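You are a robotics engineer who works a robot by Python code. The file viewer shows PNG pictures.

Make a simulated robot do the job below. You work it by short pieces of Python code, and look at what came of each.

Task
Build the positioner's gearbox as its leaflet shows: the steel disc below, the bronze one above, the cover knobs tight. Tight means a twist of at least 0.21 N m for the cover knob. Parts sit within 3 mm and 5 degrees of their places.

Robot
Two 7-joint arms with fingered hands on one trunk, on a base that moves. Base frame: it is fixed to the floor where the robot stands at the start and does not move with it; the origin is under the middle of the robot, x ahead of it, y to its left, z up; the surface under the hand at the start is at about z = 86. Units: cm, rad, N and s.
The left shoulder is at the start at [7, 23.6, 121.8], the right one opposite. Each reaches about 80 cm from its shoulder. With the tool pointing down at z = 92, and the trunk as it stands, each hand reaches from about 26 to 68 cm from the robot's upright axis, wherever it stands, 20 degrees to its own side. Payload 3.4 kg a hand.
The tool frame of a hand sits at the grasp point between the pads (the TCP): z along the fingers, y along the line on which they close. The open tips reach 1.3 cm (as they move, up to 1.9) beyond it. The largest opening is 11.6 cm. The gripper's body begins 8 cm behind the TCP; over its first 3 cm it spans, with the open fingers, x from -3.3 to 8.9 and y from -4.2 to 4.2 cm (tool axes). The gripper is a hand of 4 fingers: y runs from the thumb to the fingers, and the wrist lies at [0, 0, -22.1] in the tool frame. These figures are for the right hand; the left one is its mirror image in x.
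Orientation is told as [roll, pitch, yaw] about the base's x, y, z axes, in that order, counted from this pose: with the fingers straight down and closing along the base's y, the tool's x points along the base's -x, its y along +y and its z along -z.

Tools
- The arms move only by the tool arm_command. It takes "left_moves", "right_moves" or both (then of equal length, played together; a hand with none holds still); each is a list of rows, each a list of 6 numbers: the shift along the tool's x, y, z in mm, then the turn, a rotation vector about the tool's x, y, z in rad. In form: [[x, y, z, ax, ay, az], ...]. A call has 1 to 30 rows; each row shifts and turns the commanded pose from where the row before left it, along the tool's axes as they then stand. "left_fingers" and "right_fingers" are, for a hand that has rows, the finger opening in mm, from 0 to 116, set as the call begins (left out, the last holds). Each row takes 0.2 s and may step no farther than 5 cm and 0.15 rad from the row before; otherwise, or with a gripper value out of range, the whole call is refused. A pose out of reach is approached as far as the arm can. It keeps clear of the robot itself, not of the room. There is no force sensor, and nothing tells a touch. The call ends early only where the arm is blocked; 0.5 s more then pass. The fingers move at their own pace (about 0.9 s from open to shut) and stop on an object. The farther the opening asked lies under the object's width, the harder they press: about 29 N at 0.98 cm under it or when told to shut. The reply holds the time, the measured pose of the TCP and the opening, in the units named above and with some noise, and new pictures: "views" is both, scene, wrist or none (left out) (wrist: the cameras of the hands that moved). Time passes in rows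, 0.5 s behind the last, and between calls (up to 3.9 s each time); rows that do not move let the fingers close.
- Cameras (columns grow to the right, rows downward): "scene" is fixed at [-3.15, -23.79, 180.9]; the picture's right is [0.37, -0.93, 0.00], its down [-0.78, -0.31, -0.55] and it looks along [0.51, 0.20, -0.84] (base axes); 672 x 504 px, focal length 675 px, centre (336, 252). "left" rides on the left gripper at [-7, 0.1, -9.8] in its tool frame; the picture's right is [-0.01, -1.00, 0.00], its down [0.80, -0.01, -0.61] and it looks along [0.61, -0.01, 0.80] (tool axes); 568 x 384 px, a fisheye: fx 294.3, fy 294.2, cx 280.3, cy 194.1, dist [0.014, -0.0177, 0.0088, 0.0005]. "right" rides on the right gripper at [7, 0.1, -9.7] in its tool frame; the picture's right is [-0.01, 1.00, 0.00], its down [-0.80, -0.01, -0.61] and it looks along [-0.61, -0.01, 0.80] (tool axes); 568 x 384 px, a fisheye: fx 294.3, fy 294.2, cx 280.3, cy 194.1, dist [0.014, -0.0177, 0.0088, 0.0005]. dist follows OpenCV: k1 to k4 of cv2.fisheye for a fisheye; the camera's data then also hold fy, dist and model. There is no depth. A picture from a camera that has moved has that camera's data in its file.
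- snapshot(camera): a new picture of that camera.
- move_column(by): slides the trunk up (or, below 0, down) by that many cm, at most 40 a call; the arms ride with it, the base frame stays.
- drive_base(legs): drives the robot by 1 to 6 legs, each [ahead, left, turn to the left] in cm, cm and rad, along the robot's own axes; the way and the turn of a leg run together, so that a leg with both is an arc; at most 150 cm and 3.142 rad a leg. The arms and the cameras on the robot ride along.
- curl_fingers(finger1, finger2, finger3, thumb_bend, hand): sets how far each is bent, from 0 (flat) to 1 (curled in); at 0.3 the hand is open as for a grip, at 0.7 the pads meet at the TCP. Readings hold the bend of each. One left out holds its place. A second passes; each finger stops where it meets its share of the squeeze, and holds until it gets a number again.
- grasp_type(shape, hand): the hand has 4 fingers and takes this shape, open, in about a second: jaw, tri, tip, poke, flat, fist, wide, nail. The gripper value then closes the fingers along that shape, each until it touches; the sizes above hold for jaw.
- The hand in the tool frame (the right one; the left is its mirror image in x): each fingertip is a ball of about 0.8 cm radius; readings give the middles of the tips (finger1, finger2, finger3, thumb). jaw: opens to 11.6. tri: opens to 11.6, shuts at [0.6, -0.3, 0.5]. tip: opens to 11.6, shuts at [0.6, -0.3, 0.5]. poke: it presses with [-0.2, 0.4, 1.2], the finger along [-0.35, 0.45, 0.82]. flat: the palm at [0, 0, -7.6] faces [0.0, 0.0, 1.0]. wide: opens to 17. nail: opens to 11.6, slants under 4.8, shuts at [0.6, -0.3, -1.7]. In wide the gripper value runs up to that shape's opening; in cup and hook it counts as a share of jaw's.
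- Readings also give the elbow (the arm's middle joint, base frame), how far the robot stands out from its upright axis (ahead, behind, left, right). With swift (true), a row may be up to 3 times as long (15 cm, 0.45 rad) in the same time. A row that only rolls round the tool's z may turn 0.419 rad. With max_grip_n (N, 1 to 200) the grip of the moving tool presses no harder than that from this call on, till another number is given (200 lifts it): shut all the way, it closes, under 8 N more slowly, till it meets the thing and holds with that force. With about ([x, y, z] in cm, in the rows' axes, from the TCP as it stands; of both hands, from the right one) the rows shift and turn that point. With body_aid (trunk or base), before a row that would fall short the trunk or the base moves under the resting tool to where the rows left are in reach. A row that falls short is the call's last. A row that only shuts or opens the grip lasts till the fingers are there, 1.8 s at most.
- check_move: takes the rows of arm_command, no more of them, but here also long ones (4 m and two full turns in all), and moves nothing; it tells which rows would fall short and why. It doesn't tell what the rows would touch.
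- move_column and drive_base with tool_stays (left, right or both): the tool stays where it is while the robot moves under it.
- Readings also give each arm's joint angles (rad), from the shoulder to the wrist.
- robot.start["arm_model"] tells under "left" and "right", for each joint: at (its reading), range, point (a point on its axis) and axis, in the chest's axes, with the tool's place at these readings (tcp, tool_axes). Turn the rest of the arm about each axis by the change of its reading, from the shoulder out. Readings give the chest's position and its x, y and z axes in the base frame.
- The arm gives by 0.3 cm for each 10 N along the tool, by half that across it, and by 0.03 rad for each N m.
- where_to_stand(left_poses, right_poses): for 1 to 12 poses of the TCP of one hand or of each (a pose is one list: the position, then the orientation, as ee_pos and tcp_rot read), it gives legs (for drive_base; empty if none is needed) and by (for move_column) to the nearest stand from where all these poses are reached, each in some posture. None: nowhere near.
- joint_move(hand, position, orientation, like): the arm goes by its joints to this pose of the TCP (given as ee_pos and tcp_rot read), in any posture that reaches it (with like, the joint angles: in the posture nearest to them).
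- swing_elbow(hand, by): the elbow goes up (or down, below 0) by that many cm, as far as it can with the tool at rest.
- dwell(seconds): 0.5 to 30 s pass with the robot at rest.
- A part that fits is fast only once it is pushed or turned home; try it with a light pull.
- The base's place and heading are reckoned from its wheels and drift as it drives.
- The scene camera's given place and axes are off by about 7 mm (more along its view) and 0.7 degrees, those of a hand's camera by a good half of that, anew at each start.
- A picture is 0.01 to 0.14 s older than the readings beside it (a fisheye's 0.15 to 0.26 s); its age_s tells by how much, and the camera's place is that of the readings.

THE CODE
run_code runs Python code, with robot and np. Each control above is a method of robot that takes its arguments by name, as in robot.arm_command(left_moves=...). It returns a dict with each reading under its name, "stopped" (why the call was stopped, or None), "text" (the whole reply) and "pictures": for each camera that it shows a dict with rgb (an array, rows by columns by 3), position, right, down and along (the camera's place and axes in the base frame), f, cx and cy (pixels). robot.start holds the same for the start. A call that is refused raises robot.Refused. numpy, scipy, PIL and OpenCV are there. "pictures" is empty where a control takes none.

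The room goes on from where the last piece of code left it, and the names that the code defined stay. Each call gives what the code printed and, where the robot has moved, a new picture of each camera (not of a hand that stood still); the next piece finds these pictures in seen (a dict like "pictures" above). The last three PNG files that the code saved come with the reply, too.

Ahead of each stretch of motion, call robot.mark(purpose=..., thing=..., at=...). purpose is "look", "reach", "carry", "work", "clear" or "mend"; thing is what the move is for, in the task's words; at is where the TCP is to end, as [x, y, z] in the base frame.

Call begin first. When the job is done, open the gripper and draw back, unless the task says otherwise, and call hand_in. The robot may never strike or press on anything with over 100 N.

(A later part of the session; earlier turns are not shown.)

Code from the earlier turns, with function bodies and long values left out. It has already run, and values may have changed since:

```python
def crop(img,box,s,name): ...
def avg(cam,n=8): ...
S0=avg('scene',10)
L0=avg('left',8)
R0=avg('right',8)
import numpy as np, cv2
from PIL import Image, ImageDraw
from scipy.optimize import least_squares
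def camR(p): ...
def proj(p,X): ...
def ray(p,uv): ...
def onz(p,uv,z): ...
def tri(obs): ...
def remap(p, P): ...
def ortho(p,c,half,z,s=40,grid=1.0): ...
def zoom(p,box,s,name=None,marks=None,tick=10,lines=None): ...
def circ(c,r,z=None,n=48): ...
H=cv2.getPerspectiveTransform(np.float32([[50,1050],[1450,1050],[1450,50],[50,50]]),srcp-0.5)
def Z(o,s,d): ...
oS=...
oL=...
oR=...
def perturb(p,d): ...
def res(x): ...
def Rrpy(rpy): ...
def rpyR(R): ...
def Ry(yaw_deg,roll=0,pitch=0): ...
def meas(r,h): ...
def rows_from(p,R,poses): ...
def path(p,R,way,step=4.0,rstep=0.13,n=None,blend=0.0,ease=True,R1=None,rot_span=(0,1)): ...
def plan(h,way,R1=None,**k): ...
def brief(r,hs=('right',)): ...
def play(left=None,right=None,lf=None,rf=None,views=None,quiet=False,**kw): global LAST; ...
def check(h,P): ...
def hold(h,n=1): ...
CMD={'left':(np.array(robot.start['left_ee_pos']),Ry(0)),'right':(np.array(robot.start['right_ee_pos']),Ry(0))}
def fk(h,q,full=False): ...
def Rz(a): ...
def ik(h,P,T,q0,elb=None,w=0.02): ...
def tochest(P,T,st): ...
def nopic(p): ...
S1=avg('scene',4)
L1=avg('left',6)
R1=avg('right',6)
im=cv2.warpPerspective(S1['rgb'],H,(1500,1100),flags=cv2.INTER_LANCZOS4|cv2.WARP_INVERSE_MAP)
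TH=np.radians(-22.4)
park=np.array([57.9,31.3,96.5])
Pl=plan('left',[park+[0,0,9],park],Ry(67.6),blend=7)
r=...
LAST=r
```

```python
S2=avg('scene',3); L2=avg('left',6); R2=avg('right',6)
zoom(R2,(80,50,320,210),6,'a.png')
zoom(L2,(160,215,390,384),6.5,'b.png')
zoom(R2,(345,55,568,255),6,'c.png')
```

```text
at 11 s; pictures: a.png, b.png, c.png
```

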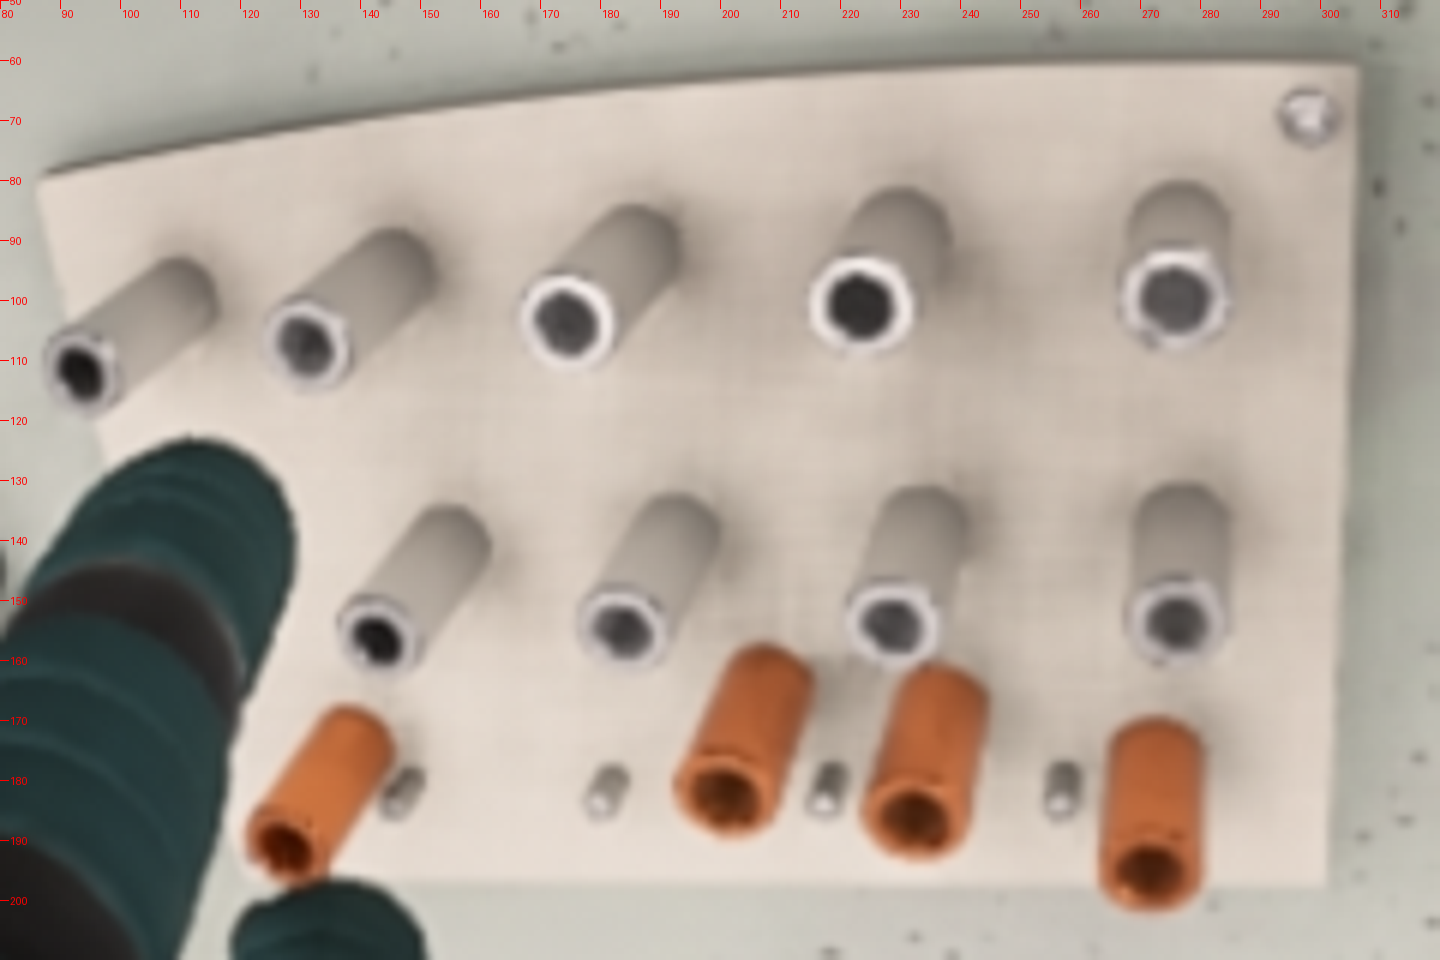

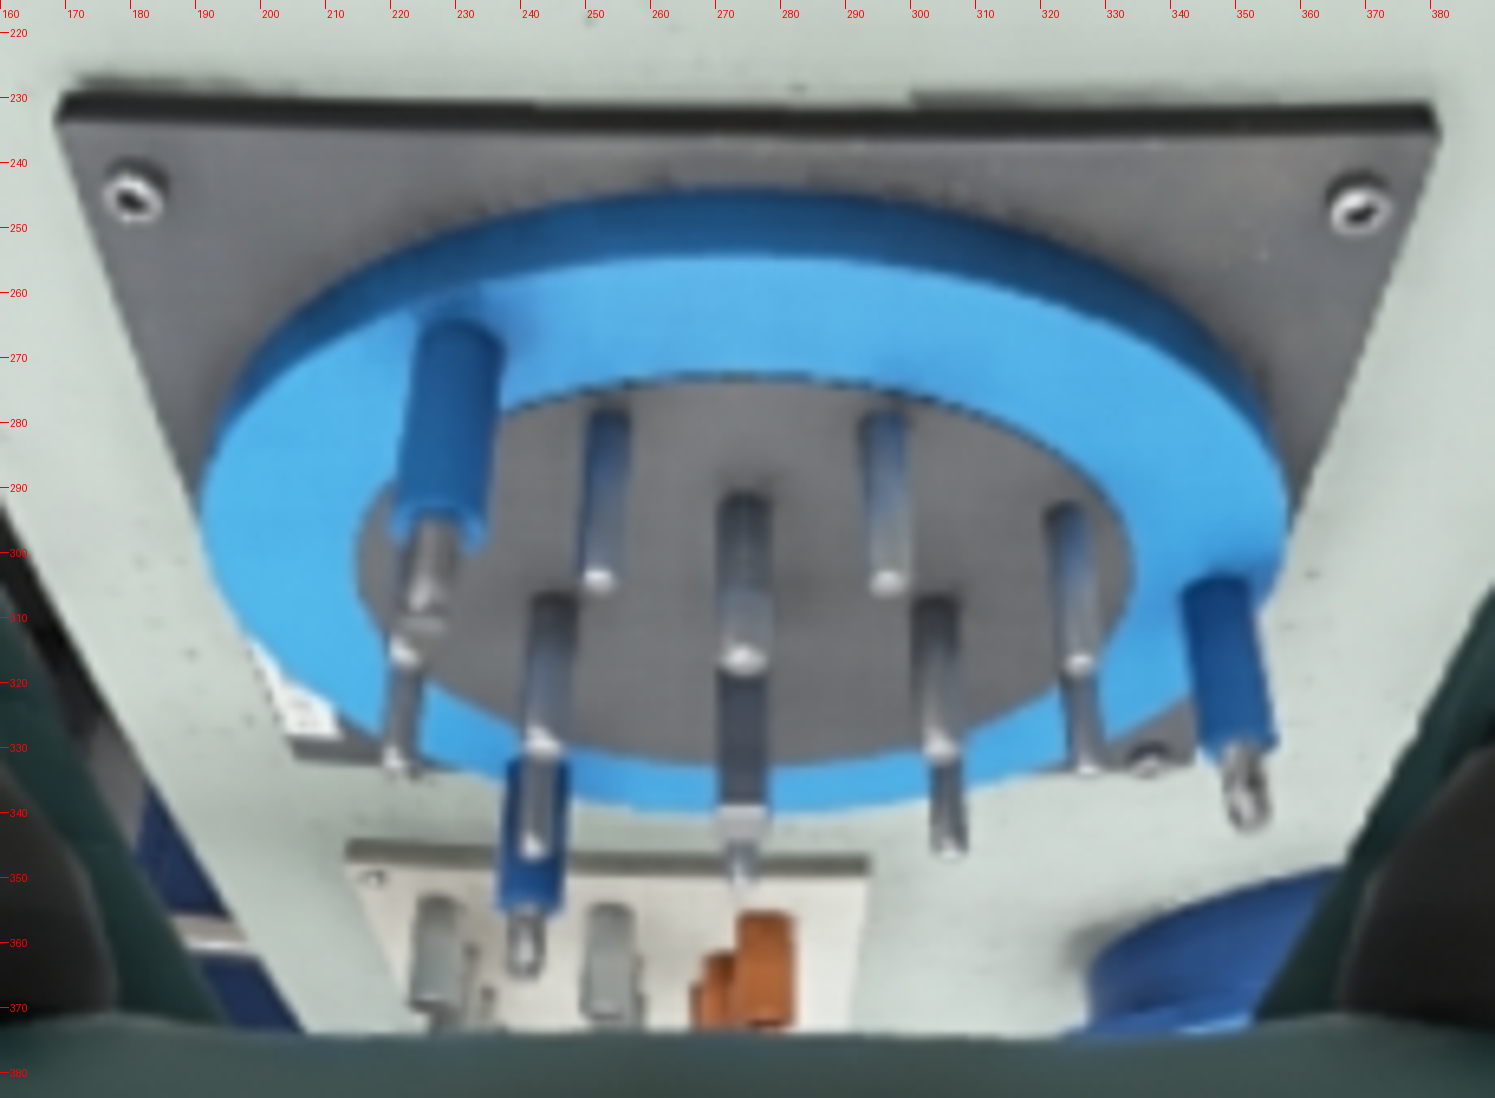

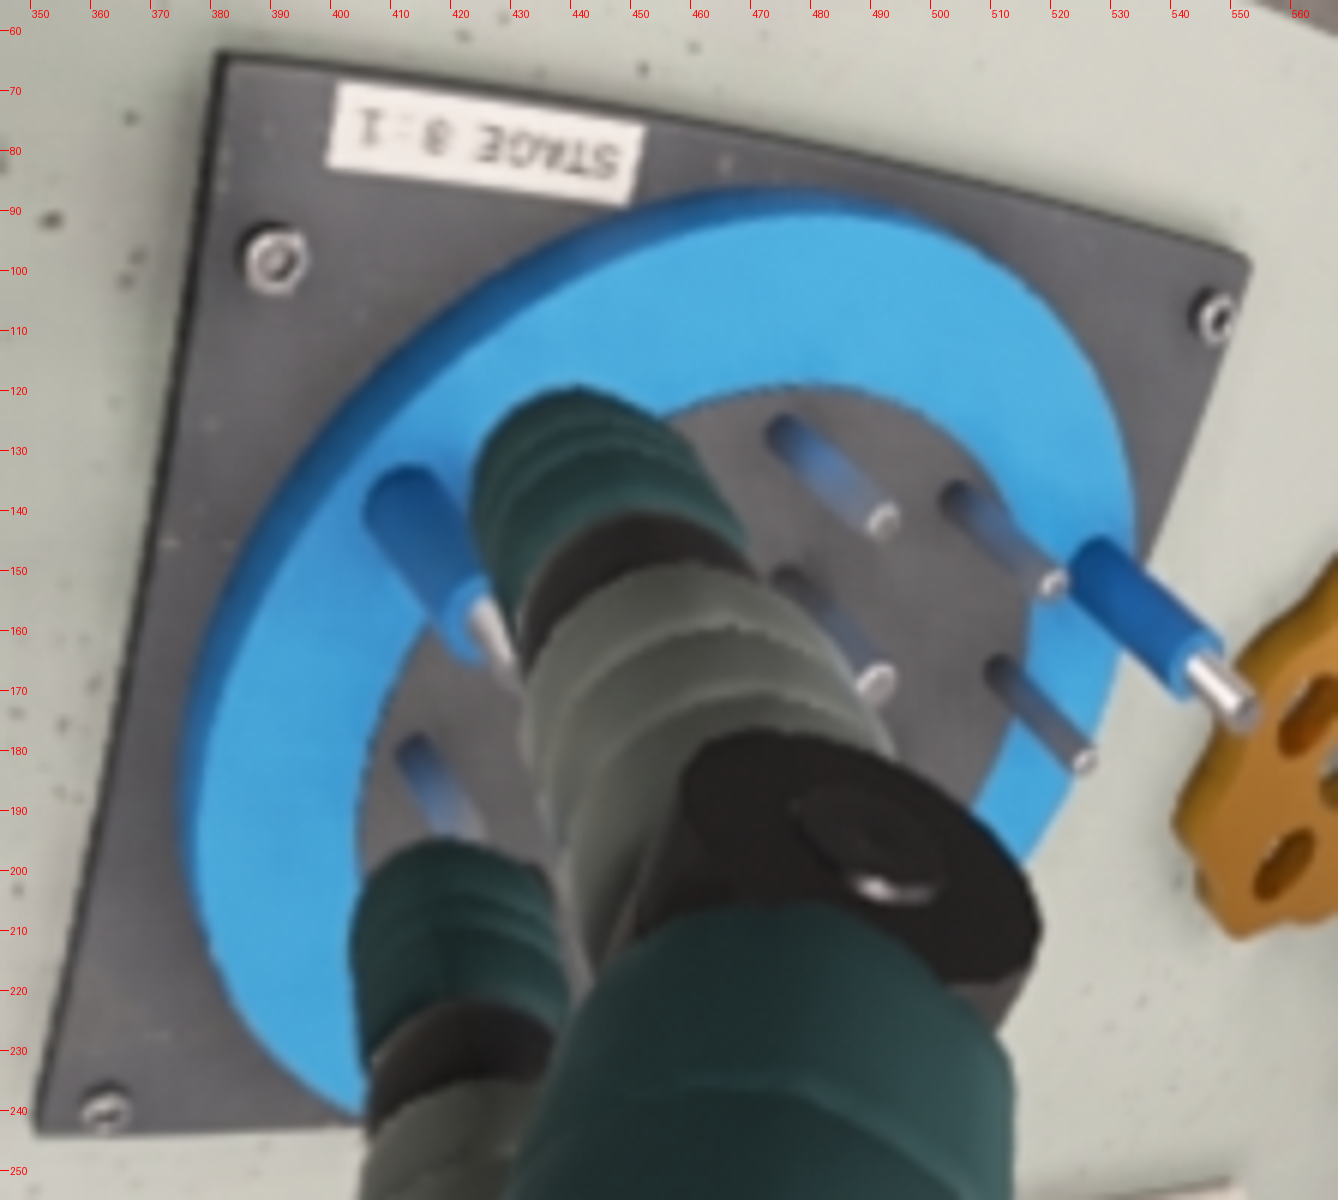

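```python
oR1=Z((160,0),7,dict(A4=(450,229),A3=(666,220),A2=(883,218),A1=(1102,225),A0=(1315,239),B3=(672,462),B2=(882,460),B1=(1091,465),B0=(1297,475),U3=(531,656),U2=(937,604),U1=(1082,627),U0=(1255,679),K1=(145,835),tsNL=(1375,147),tsFR=(427,724),tFL=(1349,758),tFR=(398,746)))
oL1=Z((300,35),6,dict(P0=(655,340),P1=(488,351),P2=(359,468),P3=(335,626),P4=(414,742),P5=(555,770),P8=(768,437),O0=(594,439),O1=(441,555),O2=(540,681),O3=(687,574),SH=(587,589),T0=(664,257),T1=(272,735),sFL=(204,134),sFR=(897,224),sNL=(139,779),cFL=(156,81),cFR=(932,189),cNL=(94,802),H1=(1341,330),K1=(1563,541),tsFR=(1434,551)))
oR2=Z((80,50),6,dict(A4=(82,373),A3=(308,345),A2=(568,322),A1=(861,306),A0=(1175,299),B3=(379,638),B2=(623,631),B1=(891,625),B0=(1177,623),U3=(286,850),U2=(726,797),U1=(915,817),U0=(1150,871),tsNL=(1309,116),tFL=(1327,886)))
oR2.update(Z((345,55),6,dict(sNR=(277,261),sNL=(1217,320),sFR=(105,1113),P5=(883,521),P4=(1052,583),P3=(1084,762),O2=(877,682),T1=(1243,709),cNR=(230,54),cNL=(1253,266),cFR=(40,1134))))
oL2=Z((160,215),6.5,dict(P3=(599,580),P2=(886,582),P1=(1080,662),P4=(404,654),P5=(397,760),P6=(533,849),P8=(950,850),O1=(743,659),O0=(941,747),O2=(542,744),SH=(742,822),T0=(1248,818),T1=(424,621),T2=(525,965),sNL=(133,199),sFL=(1358,211),sFR=(1148,765),cNL=(54,122),cFL=(1441,135),tsNL=(374,879)))
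oL2.update({'DBc':np.array([276.3,127.8])}) if False else None
VW=[dict(p=S0,o=oS,cam='scene',ep=None),dict(p=L0,o=oL,cam='left',ep=0),dict(p=R0,o=oR,cam='right',ep=0),
    dict(p=L1,o=oL1,cam='left',ep=1),dict(p=R1,o=oR1,cam='right',ep=1),dict(p=L2,o=oL2,cam='left',ep=1),dict(p=R2,o=oR2,cam='right',ep=1)]
src3=r'''
def shift_cam(p,e):
    Q=Rz(e[2]); q=dict(p); c=np.array([45.,0,0])
    q['position']=Q@(np.asarray(p['position'])-c)+c+[e[0],e[1],0]
    for k in('right','down','along'): q[k]=Q@np.asarray(p[k])
    return q
def BA(VW,groups=(),cur=1,spos=0.04,srot=0.002,verbose=True):
    names=sorted({k for v in VW for k in v['o'] if sum(k in w['o'] for w in VW)>=2}); ix={k:i for i,k in enumerate(names)}
    X0=np.array([tri([(v['p'],v['o'][k]) for v in VW if k in v['o']])[0] for k in names])
    eps=sorted({v['ep'] for v in VW if v['ep'] not in (None,cur)}); ci={'scene':0,'left':6,'right':12}
    n0=18+3*len(eps); n1=n0+6*len(VW)
    def cam(x,i):
        v=VW[i]; q=v['p']
        if v['ep'] in eps: j=18+3*eps.index(v['ep']); q=shift_cam(q,x[j:j+3])
        return perturb(q,x[ci[v['cam']]:ci[v['cam']]+6]+x[n0+6*i:n0+6*i+6])
    def res(x):
        r=[]; X=x[n1:].reshape(-1,3)
        for i,v in enumerate(VW):
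            ks=[k for k in v['o'] if k in ix]
            r.append(((proj(cam(x,i),X[[ix[k] for k in ks]])-np.array([v['o'][k] for k in ks]))/v.get('s',0.25)).ravel())
        for c,j in ci.items():
            s=(1,1,1) if c=='scene' else (.5,.5,.5)
            r.append(x[j:j+3]/(0.6*s[0])); r.append(x[j+3:j+6]/(0.011*s[0]))
        for j in range(len(eps)): r.append(x[18+3*j:21+3*j]/[1,1,.02])
        r.append((x[n0:n1].reshape(-1,6)/([spos]*3+[srot]*3)).ravel())
        for g in groups:
            z=X[[ix[k] for k in g if k in ix],2]; r.append((z-z.mean())/0.02)
        return np.concatenate(r)
    sol=least_squares(res,np.r_[np.zeros(n1),X0.ravel()],loss='soft_l1',x_scale='jac')
    x=sol.x; C=np.linalg.inv(sol.jac.T@sol.jac); sd=np.sqrt(np.diag(C))
    if verbose:
        np.set_printoptions(suppress=True,linewidth=160)
        print('cams',x[:18].reshape(3,6).round(4),'sd',sd[:18].reshape(3,6).round(4),'epochs',x[18:n0].round(4),'views',x[n0:n1].reshape(-1,6).round(4),'rms',np.sqrt(np.mean(sol.fun**2)),sep='\n')
    return {c:x[j:j+6] for c,j in ci.items()},dict(zip(names,x[n1:].reshape(-1,3))),[cam(x,i) for i in range(len(VW))]
'''
exec(src3)
GR=(['P%d'%i for i in range(9)],['O0','O1','O2','O3'],['T0','T1','T2'],['sFL','sNL','sNR','sFR'],['cFL','cNL','cNR','cFR'],['H0','H1','H2'],['K1','K2','K3'],['A0','A1','A2','A3','A4','B0','B1','B2','B3'],['U0','U1','U2','U3'])
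HE,PT,CC=BA(VW,GR)
for k in PT: print(k,PT[k].round(2),end='; ')
```

```text
cams
[[-0.7038  0.0699  0.8695 -0.0035 -0.0021 -0.016 ]
 [ 0.1239  0.0454 -0.1941  0.0113 -0.0071 -0.0033]
 [ 0.3166  0.3574  0.4006 -0.0008  0.0062 -0.0001]]
sd
[[0.3536 0.2693 0.3504 0.0028 0.0032 0.0042]
 [0.0937 0.1869 0.2425 0.0019 0.0031 0.0035]
 [0.1495 0.2198 0.2649 0.0023 0.003  0.0034]]
epochs
[-0.2165 -0.4701 -0.0067]
views
[[-0.002   0.0003  0.0022 -0.0001 -0.0001 -0.0003]
 [ 0.0183  0.0077 -0.0225  0.0003 -0.0024  0.0013]
 [ 0.0174 -0.0072 -0.0014 -0.0016  0.0004  0.0004]
 [-0.0098  0.0161 -0.0099  0.0009  0.0006 -0.0007]
 [ 0.0125  0.0174  0.029   0.0046 -0.0005 -0.0016]
 [-0.0052 -0.0259  0.035  -0.0005  0.0004 -0.0009]
 [-0.03   -0.0048 -0.0199 -0.0007  0.0007  0.001 ]]
rms
0.6621125207283843
A0 [34.54 -5.1  90.37]; A1 [33.06 -8.62 90.37]; A2 [ 31.58 -12.12  90.37]; A3 [ 30.11 -15.61  90.37]; A4 [ 28.63 -19.13  90.37]; B0 [38.67 -6.85 90.37]; B1 [ 37.2  -10.37  90.37]; B2 [ 35.73 -13.86  90.37]; B3 [ 34.26 -17.37  90.37]; DB0 [60.49 27.61 87.71]; DB1 [59.97 32.36 87.76]; DB2 [55.21 31.89 87.75]; DB3 [55.72 27.1  87.75]; DBc [57.84 29.74 87.74]; DS0 [ 75.69 -20.74  87.42]; H0 [ 63.61 -19.47  90.41]; H1 [ 48.97 -16.72  90.41]; H2 [ 53.93 -30.81  90.42]; K1 [ 37.04 -31.27  88.31]; K2 [ 57.98 -39.14  88.31]; K3 [59.04 43.01 88.32]; LF [ 77.87 -14.46  87.01]; O0 [52.56  8.4  91.59]; O1 [50.74 12.85 91.59]; O2 [46.27 11.06 91.59]; O3 [48.1   6.56 91.59]; P0 [54.65  6.35 91.58]; P1 [55.58 10.49 91.58]; P2 [53.63 14.24 91.57]; P3 [49.73 15.9  91.58]; P4 [45.67 14.68 91.57]; P5 [43.39 11.11 91.57]; P6 [43.89  6.87 91.58]; P7 [47.01  3.98 91.58]; P8 [51.25  3.76 91.58]; SH [49.42  9.7  92.99]; T0 [57.32  6.32 93.25]; T1 [48.3  18.22 93.24]; T2 [42.59  4.53 93.26]; U0 [42.29 -8.84 90.4 ];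 U1 [ 40.13 -11.58  90.4 ]; U2 [ 38.7  -13.95  90.41]; U3 [ 36.62 -21.36  90.41]; cFL [63.13 15.63 87.22]; cFR [54.75 -4.18 87.21]; cNL [44.1  23.64 87.22]; cNR [35.68  3.8  87.21]; sFL [61.63 15.   87.68]; sFR [54.18 -2.73 87.67]; sNL [44.68 22.16 87.68]; sNR [38.62  3.62 87.67]; tFL [45.84 -7.28 87.27]; tFR [ 38.05 -25.7   87.18]; tsFR [ 37.72 -24.84  87.36]; tsNL [33.7  -2.92 87.4 ];
at 11 s; pictures: none, as the robot has not moved
```

```python
def toolcam(p,r,h):
    P,T=meas(r,h); q=dict(p); q['position']=T.T@(np.asarray(p['position'])-P)
    for k in('right','down','along'): q[k]=T.T@np.asarray(p[k])
    return q
TC={h:nopic(toolcam(robot.start['pictures'][h],robot.start,h)) for h in('left','right')}
print(TC); print(nopic(toolcam(R2,LAST,'right')),nopic(toolcam(L2,LAST,'left')))
def sph(p,c,rad,n=60):
    o=np.asarray(p['position']); d=np.asarray(c)-o; L=np.linalg.norm(d); d/=L
    a=np.cross(d,[0.3,0.5,0.8]); a/=np.linalg.norm(a); b=np.cross(d,a); t=np.linspace(0,2*np.pi,n+1); al=np.arcsin(rad/L)
    return proj(p,o+L*(np.cos(al)*d+np.sin(al)*(np.outer(np.cos(t),a)+np.outer(np.sin(t),b))))
tipsR=np.array([[1.9,6.6,.5],[-1.9,6.6,.5],[-1.9,-6.6,.5],[1.9,-6.6,.5]])
def tile(ims,cols):
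    w=max(i.width for i in ims); h=max(i.height for i in ims); rows=-(-len(ims)//cols)
    im=Image.new('RGB',(w*cols,h*rows))
    for k,i in enumerate(ims): im.paste(i,((k%cols)*w,(k//cols)*h))
    return im
def gam(p,g=0.6): return (255*(np.asarray(p['rgb'])/255.)**g).astype(np.uint8)
for h,P,nm in(('right',R1,'a.png'),('left',L1,'b.png')):
    q=TC[h]; ims=[]
    for t in tipsR:
        c=proj(q,t).round().astype(int)
        ims.append(zoom(gam(P),(c[0]-32,c[1]-30,c[0]+32,c[1]+34),10,lines=[sph(q,t,0.8)],marks=[proj(q,t)]))
    tile(ims,2).save(nm)
```

```text
{'left': {'position': array([-7.04003236,  0.32689378, -9.83377775]), 'right': array([-0.00860338, -0.99999308,  0.0006828 ]), 'down': array([ 0.79530631, -0.00728798, -0.60611819]), 'along': array([ 0.60620688, -0.00460321,  0.7954098 ]), 'f': 294.3, 'cx': 280.3, 'cy': 194.1, 'fy': 294.2, 'dist': array([ 0.014 , -0.0177,  0.0088,  0.0005]), 'model': 'fisheye', 'age_s': 0.185}, 'right': {'position': array([ 6.96975652,  0.24696988, -9.58      ]), 'right': array([-0.0083   ,  0.9999922, -0.0012   ]), 'down': array([-0.7948931, -0.0072949, -0.6067   ]), 'along': array([-0.6066962, -0.0041067,  0.7949   ]), 'f': 294.3, 'cx': 280.3, 'cy': 194.1, 'fy': 294.2, 'dist': array([ 0.014 , -0.0177,  0.0088,  0.0005]), 'model': 'fisheye', 'age_s': 0.233}}
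{'position': array([ 7.16671826,  0.03669932, -9.71009282]), 'right': array([-0.007106  ,  0.99990249,  0.0009002 ]), 'down': array([-0.79604473, -0.00508965, -0.60519103]), 'along': array([-0.60524086, -0.00505906,  0.79611171]), 'f': 294.3, 'cx': 280.3, 'cy': 194.1, 'fy': 294.2, 'dist': array([ 0.014 , -0.0177,  0.0088,  0.0005]), 'model': 'fisheye', 'age_s': 0.242, 'std': np.float32(7.3174057)} {'position': array([-7.11404899,  0.06818141, -9.66289078]), 'right': array([-0.00869781, -0.99993165,  0.0003087 ]), 'down': array([ 0.79281704, -0.00709758, -0.60939312]), 'along': array([ 0.60938835, -0.00508248,  0.79279101]), 'f': 294.3, 'cx': 280.3, 'cy': 194.1, 'fy': 294.2, 'dist': array([ 0.014 , -0.0177,  0.0088,  0.0005]), 'model': 'fisheye', 'age_s': 0.194, 'std': np.float32(4.163813)}
at 11 s; pictures: a.png, b.png
```

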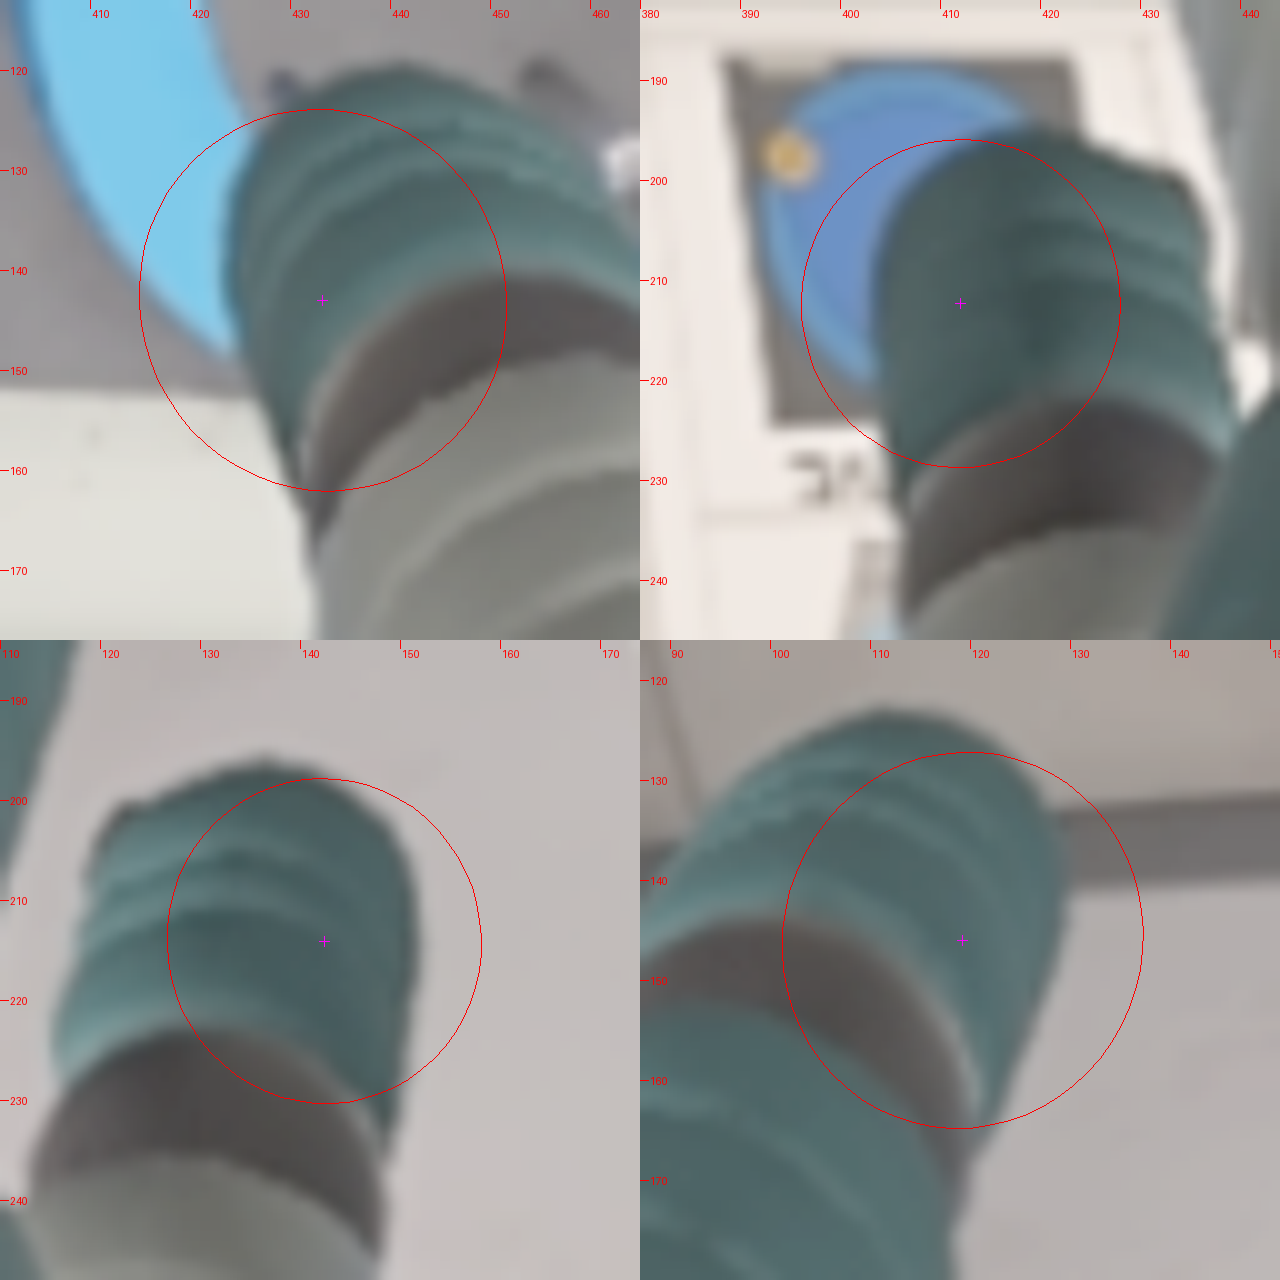

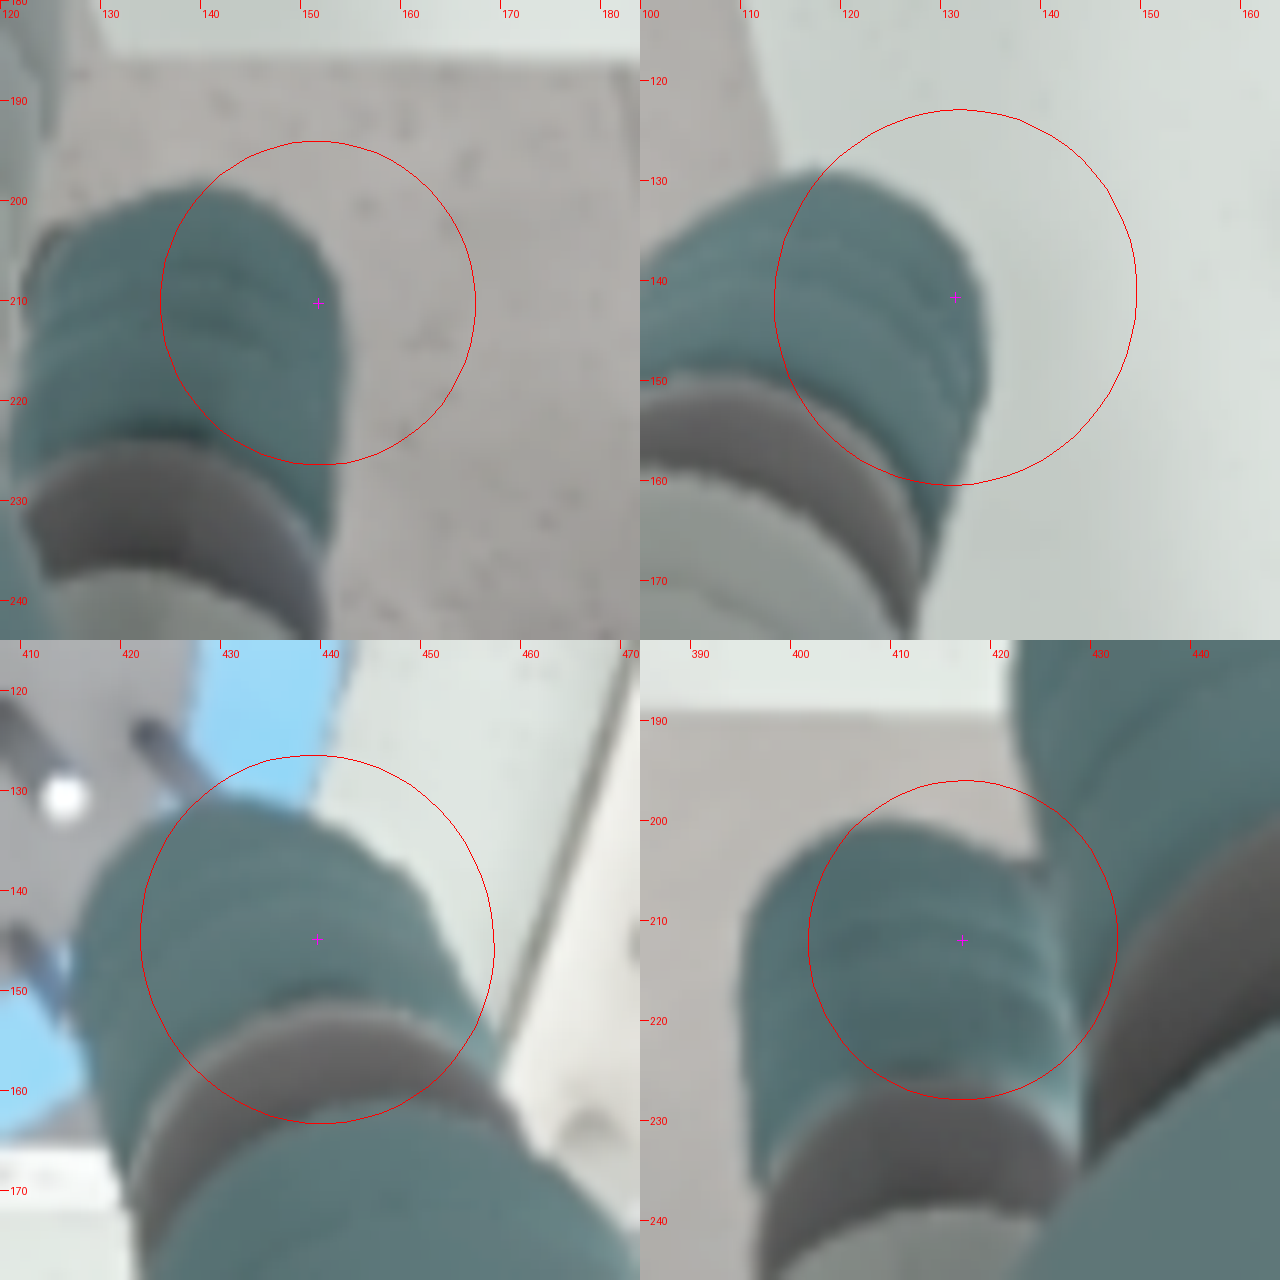

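```python
from scipy.ndimage import map_coordinates, gaussian_filter1d
def orth(M):
    u,_,vt=np.linalg.svd(np.array(M,float)); return u@vt
def mkcam(pos,M):
    M=orth(M); return dict(position=np.array(pos,float),right=M[0],down=M[1],along=M[2],f=294.3,fy=294.2,cx=280.3,cy=194.1,dist=np.array([0.014,-0.0177,0.0088,0.0005]),model='fisheye')
TN={'right':mkcam([7.04,.12,-9.68],[[-.0077,1,0],[-.7955,-.0062,-.606],[-.606,-.0046,.7955]]),
    'left':mkcam([-7.04,.14,-9.76],[[-.0086,-1,.0005],[.7941,-.0072,-.6078],[.6078,-.0048,.7941]])}
def samp(img,uv):
    img=np.asarray(img,np.float32); c=[uv[...,1]-.5,uv[...,0]-.5]
    if img.ndim==2: return map_coordinates(img,c,order=1,mode='nearest')
    return np.stack([map_coordinates(img[...,k],c,order=1,mode='nearest') for k in range(3)],-1)
def edges(img,pts,nrm,rng=4,sign=0,sig=0.6,prior=None):
    t=np.arange(-rng-1.5,rng+1.51,.1); P=pts[:,None]+t[None,:,None]*nrm[:,None]; v=samp(img,P)
    g=gaussian_filter1d(v,sig/.1,axis=1,order=1,mode='nearest')*10
    g=np.linalg.norm(g,axis=-1) if g.ndim==3 else (np.abs(g) if sign==0 else g*sign)
    gg=g*(np.abs(t)<=rng)[None]
    if prior: gg=gg*np.exp(-.5*(t/prior)**2)[None]
    k=gg.argmax(1)
    for it in range(15):
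        i=np.arange(len(k)); kp=np.minimum(k+1,len(t)-1); km=np.maximum(k-1,0)
        k=np.where(g[i,kp]>g[i,k],kp,np.where(g[i,km]>g[i,k],km,k))
    return pts+t[k][:,None]*nrm,g[np.arange(len(k)),k],t[k]
TIPE={}
guess={'right':[((441.5,138.2),18.5,(165,265)),((419,211.2),16.3,(170,265)),((135.5,212.5),16.3,(275,370)),((111.5,141.5),18.5,(275,375))],
       'left':[((138.5,214.5),16,(275,370)),((117,147.5),18,(275,375)),((433.5,148.5),18,(165,265)),((410.5,216),16,(170,265))]}
for h,Ps,nm in(('right',(R0,R1,R2),'a.png'),('left',(L0,L1,L2),'b.png')):
    TIPE[h]=[]; ims=[]
    for (c,rad,ar) in guess[h]:
        a=np.radians(np.linspace(*ar,14)); n=np.c_[np.cos(a),np.sin(a)]; pts=c+rad*n
        E=[edges(P['rgbf'],pts,n,2) for P in Ps]; t=np.array([e[2] for e in E]); g=np.array([e[1] for e in E])
        tt=t[g.argmax(0),np.arange(14)]; e=pts+tt[:,None]*n; TIPE[h].append(e)
        c=np.round(c).astype(int); ims.append(zoom(gam(Ps[2]),(c[0]-25,c[1]-25,c[0]+25,c[1]+25),10,marks=e))
    tile(ims,4).save(nm)
def tipres(h,d,rad=0.8):
    q=perturb(TN[h],d); r=[]
    for t,e in zip(tipsR,TIPE[h]):
        v=t-q['position']; L=np.linalg.norm(v); r.append((np.arccos(ray(q,e)@v/L)-np.arcsin(rad/L))*294)
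    return np.concatenate(r)
for h in('right','left'):
    s=least_squares(lambda x:np.r_[tipres(h,x[:6],x[6])/1.0,(x[3:6]-HE[h][3:])/.003],np.r_[HE[h],.8]); print(h,s.x.round(4),s.fun.round(1))
```

```text
right [ 0.2151  0.1171  0.747   0.0002  0.0062 -0.0001  0.7338] [ 0.8  0.2 -0.1 -0.   0.  -0.1 -0.  -0.3 -0.3 -0.1 -0.3 -0.1 -0.2 -0.   0.1 -0.3 -0.4 -0.  -0.5 -0.1 -0.1  0.   0.1  0.   0.1  0.4  0.6  0.5  0.5  0.4  0.4
  0.4  0.3 -0.1 -0.  -0.1  0.1 -0.2 -0.6 -0.3 -0.1  0.2 -0.1 -0.  -0.1 -0.3 -0.2 -0.3 -0.1 -0.2 -0.3 -0.1  0.1  0.   0.2  0.6  0.3  0.   0. ]
left [ 0.2369 -0.3282  0.1473  0.0123 -0.0074 -0.0019  0.7416] [ 0.8  0.6  0.5  0.2  0.2  0.   0.  -0.1 -0.2 -0.3 -0.6 -0.6 -0.3  0.1 -0.  -0.1 -0.2 -0.4 -0.1 -0.2 -0.2 -0.   0.  -0.1 -0.1  0.1  0.5  0.8  0.8  0.3 -0.
  0.1 -0.2 -0.1 -0.3 -0.2 -0.3 -0.2 -0.3 -0.1 -0.3  0.1 -0.  -0.3 -0.4 -0.3 -0.1  0.1 -0.   0.1 -0.1  0.1  0.1  0.4  0.5  0.4  0.3 -0.1  0.5]
at 11 s; pictures: a.png, b.png
```

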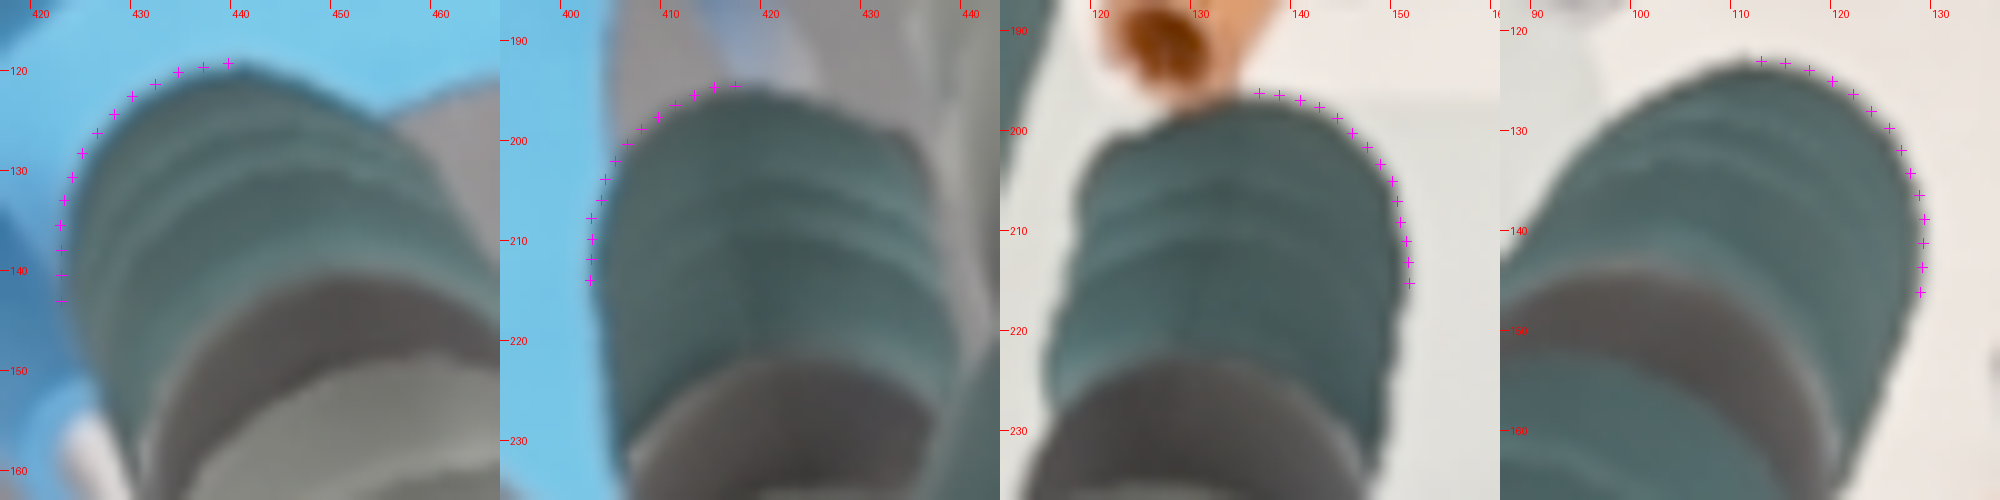

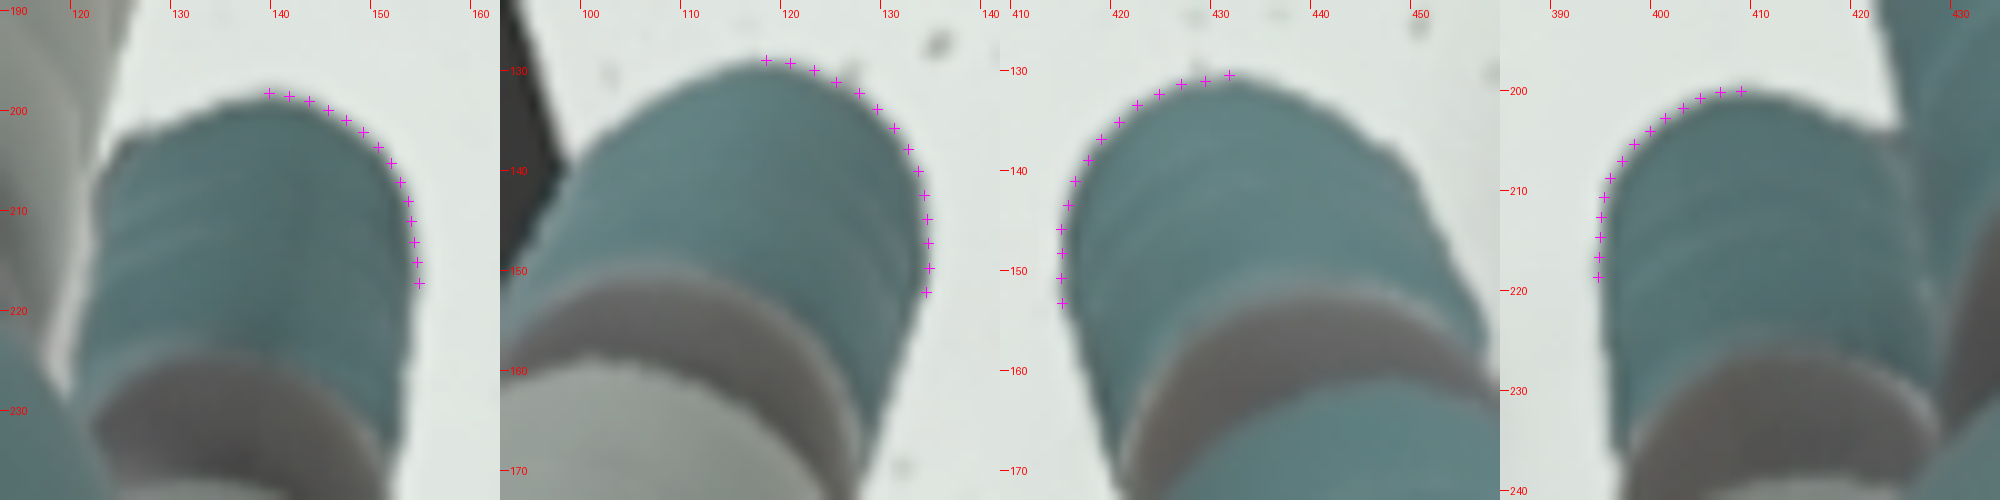

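```python
src3=src3.replace("        return np.concatenate(r)","        r.append(tipres('left',x[6:12],.74)/1.2); r.append(tipres('right',x[12:18],.74)/1.2)\n        return np.concatenate(r)")
exec(src3)
HE,PT,CC=BA(VW,GR,spos=0.09,srot=0.002)
for k in PT: print(k,PT[k].round(2),end='; ')
def fitring(ks,a0):
    P=np.array([PT[k] for k in ks]); a=a0+np.arange(len(ks))*2*np.pi/len(ks)
    s=least_squares(lambda x:(np.c_[x[0]+x[2]*np.cos(a+x[3]),x[1]+x[2]*np.sin(a+x[3])]-P[:,:2]).ravel(),[49,10,5,-.39]); print('\n',ks,s.x[:3].round(3),np.degrees(s.x[3]).round(2),P[:,2].mean().round(2),np.abs(s.fun).max().round(3)); return s.x
for ks,a0 in((GR[0],-np.pi/2+np.pi*2/9*2),(GR[1],0),(GR[2],0),(GR[5],0),(['DB0','DB1','DB2','DB3'],0)): fitring(ks,a0)
```

```text
cams
[[-0.5403  0.3365  1.1027 -0.0033 -0.0015 -0.0157]
 [ 0.234  -0.3186  0.1422  0.0117 -0.0072 -0.0027]
 [ 0.2178  0.1243  0.7636 -0.0009  0.0064  0.0001]]
sd
[[0.2025 0.223  0.1802 0.0028 0.0025 0.0026]
 [0.0307 0.0256 0.0262 0.0018 0.0019 0.0014]
 [0.0285 0.0276 0.0239 0.0021 0.0018 0.0014]]
epochs
[-0.2549 -0.4798 -0.0058]
views
[[-0.0091  0.0066  0.012  -0.0001 -0.0001 -0.0003]
 [ 0.0069  0.022  -0.0835  0.     -0.0012  0.0006]
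 [ 0.0032 -0.0297  0.0002 -0.0015  0.0008 -0.0001]
 [-0.0757  0.0632 -0.0473  0.0004  0.001  -0.0008]
 [ 0.0247  0.0963  0.1018  0.002  -0.0002 -0.0009]
 [-0.0695  0.0035  0.1124  0.0005  0.0007 -0.0011]
 [-0.0424 -0.0316  0.0133 -0.0008  0.0002  0.0013]]
rms
0.6117718828456965
A0 [34.53 -5.22 89.87]; A1 [33.05 -8.74 89.87]; A2 [ 31.57 -12.25  89.87]; A3 [ 30.1  -15.74  89.86]; A4 [ 28.63 -19.27  89.86]; B0 [38.67 -6.97 89.86]; B1 [ 37.2  -10.49  89.87]; B2 [ 35.73 -13.99  89.87]; B3 [ 34.26 -17.5   89.86]; DB0 [60.53 27.58 87.17]; DB1 [60.01 32.35 87.22]; DB2 [55.24 31.86 87.21]; DB3 [55.75 27.06 87.21]; DBc [57.87 29.71 87.2 ]; DS0 [ 75.75 -20.86  86.91]; H0 [ 63.67 -19.59  89.89]; H1 [ 49.   -16.84  89.89]; H2 [ 53.97 -30.95  89.89]; K1 [ 37.05 -31.43  87.78]; K2 [ 58.04 -39.3   87.78]; K3 [59.07 43.02 87.78]; LF [ 77.94 -14.56  86.48]; O0 [52.58  8.32 91.07]; O1 [50.76 12.77 91.07]; O2 [46.28 10.98 91.07]; O3 [48.12  6.48 91.07]; P0 [54.68  6.26 91.06]; P1 [55.61 10.41 91.06]; P2 [53.66 14.18 91.05]; P3 [49.75 15.83 91.06]; P4 [45.68 14.6  91.05]; P5 [43.39 11.03 91.05]; P6 [43.9   6.78 91.07]; P7 [47.02  3.89 91.06]; P8 [51.28  3.67 91.06]; SH [49.44  9.62 92.48]; T0 [57.35  6.24 92.74]; T1 [48.31 18.16 92.73]; T2 [42.6   4.44 92.74]; U0 [42.29 -8.96 89.9 ]; U1 [ 40.13 -11.7   89.89]; U2 [ 38.7  -14.08  89.91]; U3 [ 36.62 -21.5   89.91]; cFL [63.17 15.57 86.69]; cFR [54.79 -4.29 86.68]; cNL [44.1  23.59 86.69]; cNR [35.68  3.71 86.68]; sFL [61.67 14.94 87.15]; sFR [54.21 -2.83 87.15]; sNL [44.68 22.1  87.15]; sNR [38.62  3.52 87.14]; tFL [45.84 -7.39 86.76]; tFR [ 38.05 -25.84  86.66]; tsFR [ 37.73 -24.98  86.83]; tsNL [33.69 -3.04 86.9 ]; 
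 ['P0', 'P1', 'P2', 'P3', 'P4', 'P5', 'P6', 'P7', 'P8'] [49.44   9.63   6.222] -22.86 91.06 0.02

 ['O0', 'O1', 'O2', 'O3'] [49.437  9.638  3.417] -22.83 91.07 0.017

 ['T0', 'T1', 'T2'] [49.421  9.613  8.601] -22.84 92.74 0.037

 ['H0', 'H1', 'H2'] [ 55.546 -22.463   8.625] 19.44 89.89 0.011

 ['DB0', 'DB1', 'DB2', 'DB3'] [57.882 29.712  3.4  ] -38.94 87.2 0.015
at 11 s; pictures: none, as the robot has not moved
```

```python
CMD['right']=(np.array([34.3,-4.8,101.]),Rrpy([0,0,TH]))
CMD['left']=(CMD['left'][0]+[0.62,0,-0.16],CMD['left'][1])
GC=np.array([49.44,9.63,0]); TH=np.radians(-22.85); U=np.array([np.cos(TH),np.sin(TH),0]); V=np.array([-np.sin(TH),np.cos(TH),0]); TD=np.degrees(TH)
tgt=PT['A0']+0.6*U+0.3*V; tgt[2]=93.5
robot.mark(purpose='reach',thing='steel roller',at=list(tgt))
r=play(right=plan('right',[tgt],Ry(TD),n=5),rf=30); print(r['right_bend'])
```

```text
right t=12.9 pos [35.2  -5.03 93.56] rpy [  0.23  -0.17 -22.57] err [0.   0.14 0.06] [ 0.15 -0.25  0.28] w 3.41 stopped None
   tips [[1.89, 2.52, 0.45], [-1.98, 2.54, 0.43], [-1.89, -2.54, 0.43], [1.94, -2.4, 0.32]] q [1.295, 0.96, -1.484, 2.112, 1.37, -1.546, -0.414]
[0.58, 0.58, 0.58, 0.58]
at 13 s; pictures: scene, right
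```

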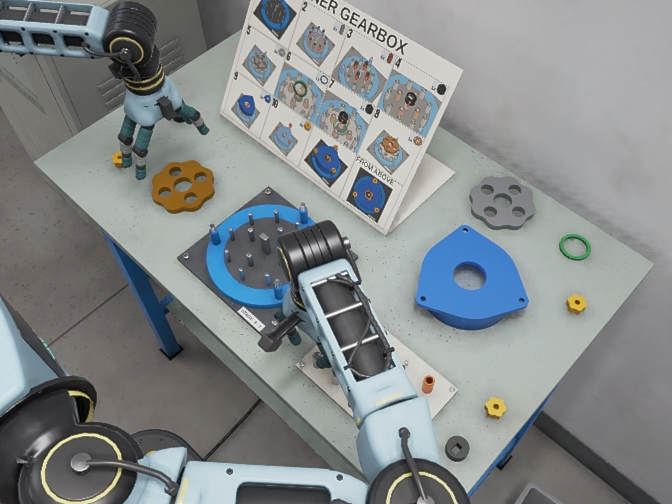

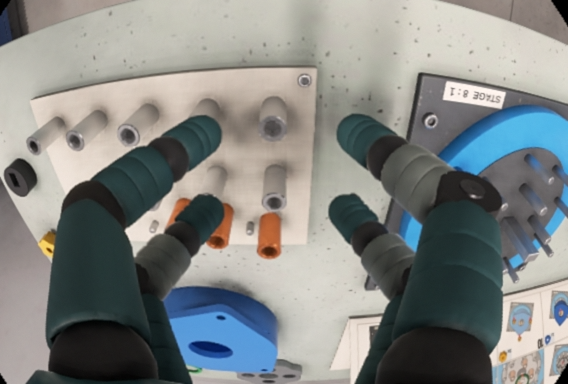

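```python
R3=avg('right',6)
TCc={h:perturb(TN[h],HE[h]) for h in TN}
def planeimg(p,q,x0,s=90):
    y=np.arange(-8*s,8*s)/s; z=np.arange(-9*s,2.5*s)/s
    P=np.zeros((len(z),len(y),3)); P[...,0]=x0; P[...,1]=y[None]; P[...,2]=z[:,None]
    im=Image.fromarray(remap(dict(q,rgb=gam(p,.7)),P)); d=ImageDraw.Draw(im)
    for v in range(-8,9): d.line([((v+8)*s,0),((v+8)*s,im.height)],fill=(255,255,0)); d.text(((v+8)*s+2,2),str(v),fill=(255,0,0))
    for v in range(-9,3): d.line([(0,(v+9)*s),(im.width,(v+9)*s)],fill=(255,255,0)); d.text((2,(v+9)*s+2),str(v),fill=(255,0,0))
    return im
planeimg(R3,TCc['right'],1.9).save('a.png'); planeimg(R3,TCc['right'],-1.9).save('b.png')
zoom(R3,(150,70,420,280),5,'c.png',lines=[sph(TCc['right'],t,.74) for t in [[1.9,2.5,.43],[-1.9,2.5,.43],[-1.9,-2.5,.43],[1.9,-2.5,.43]]])
```

```text
at 13 s; pictures: a.png, b.png, c.png
```

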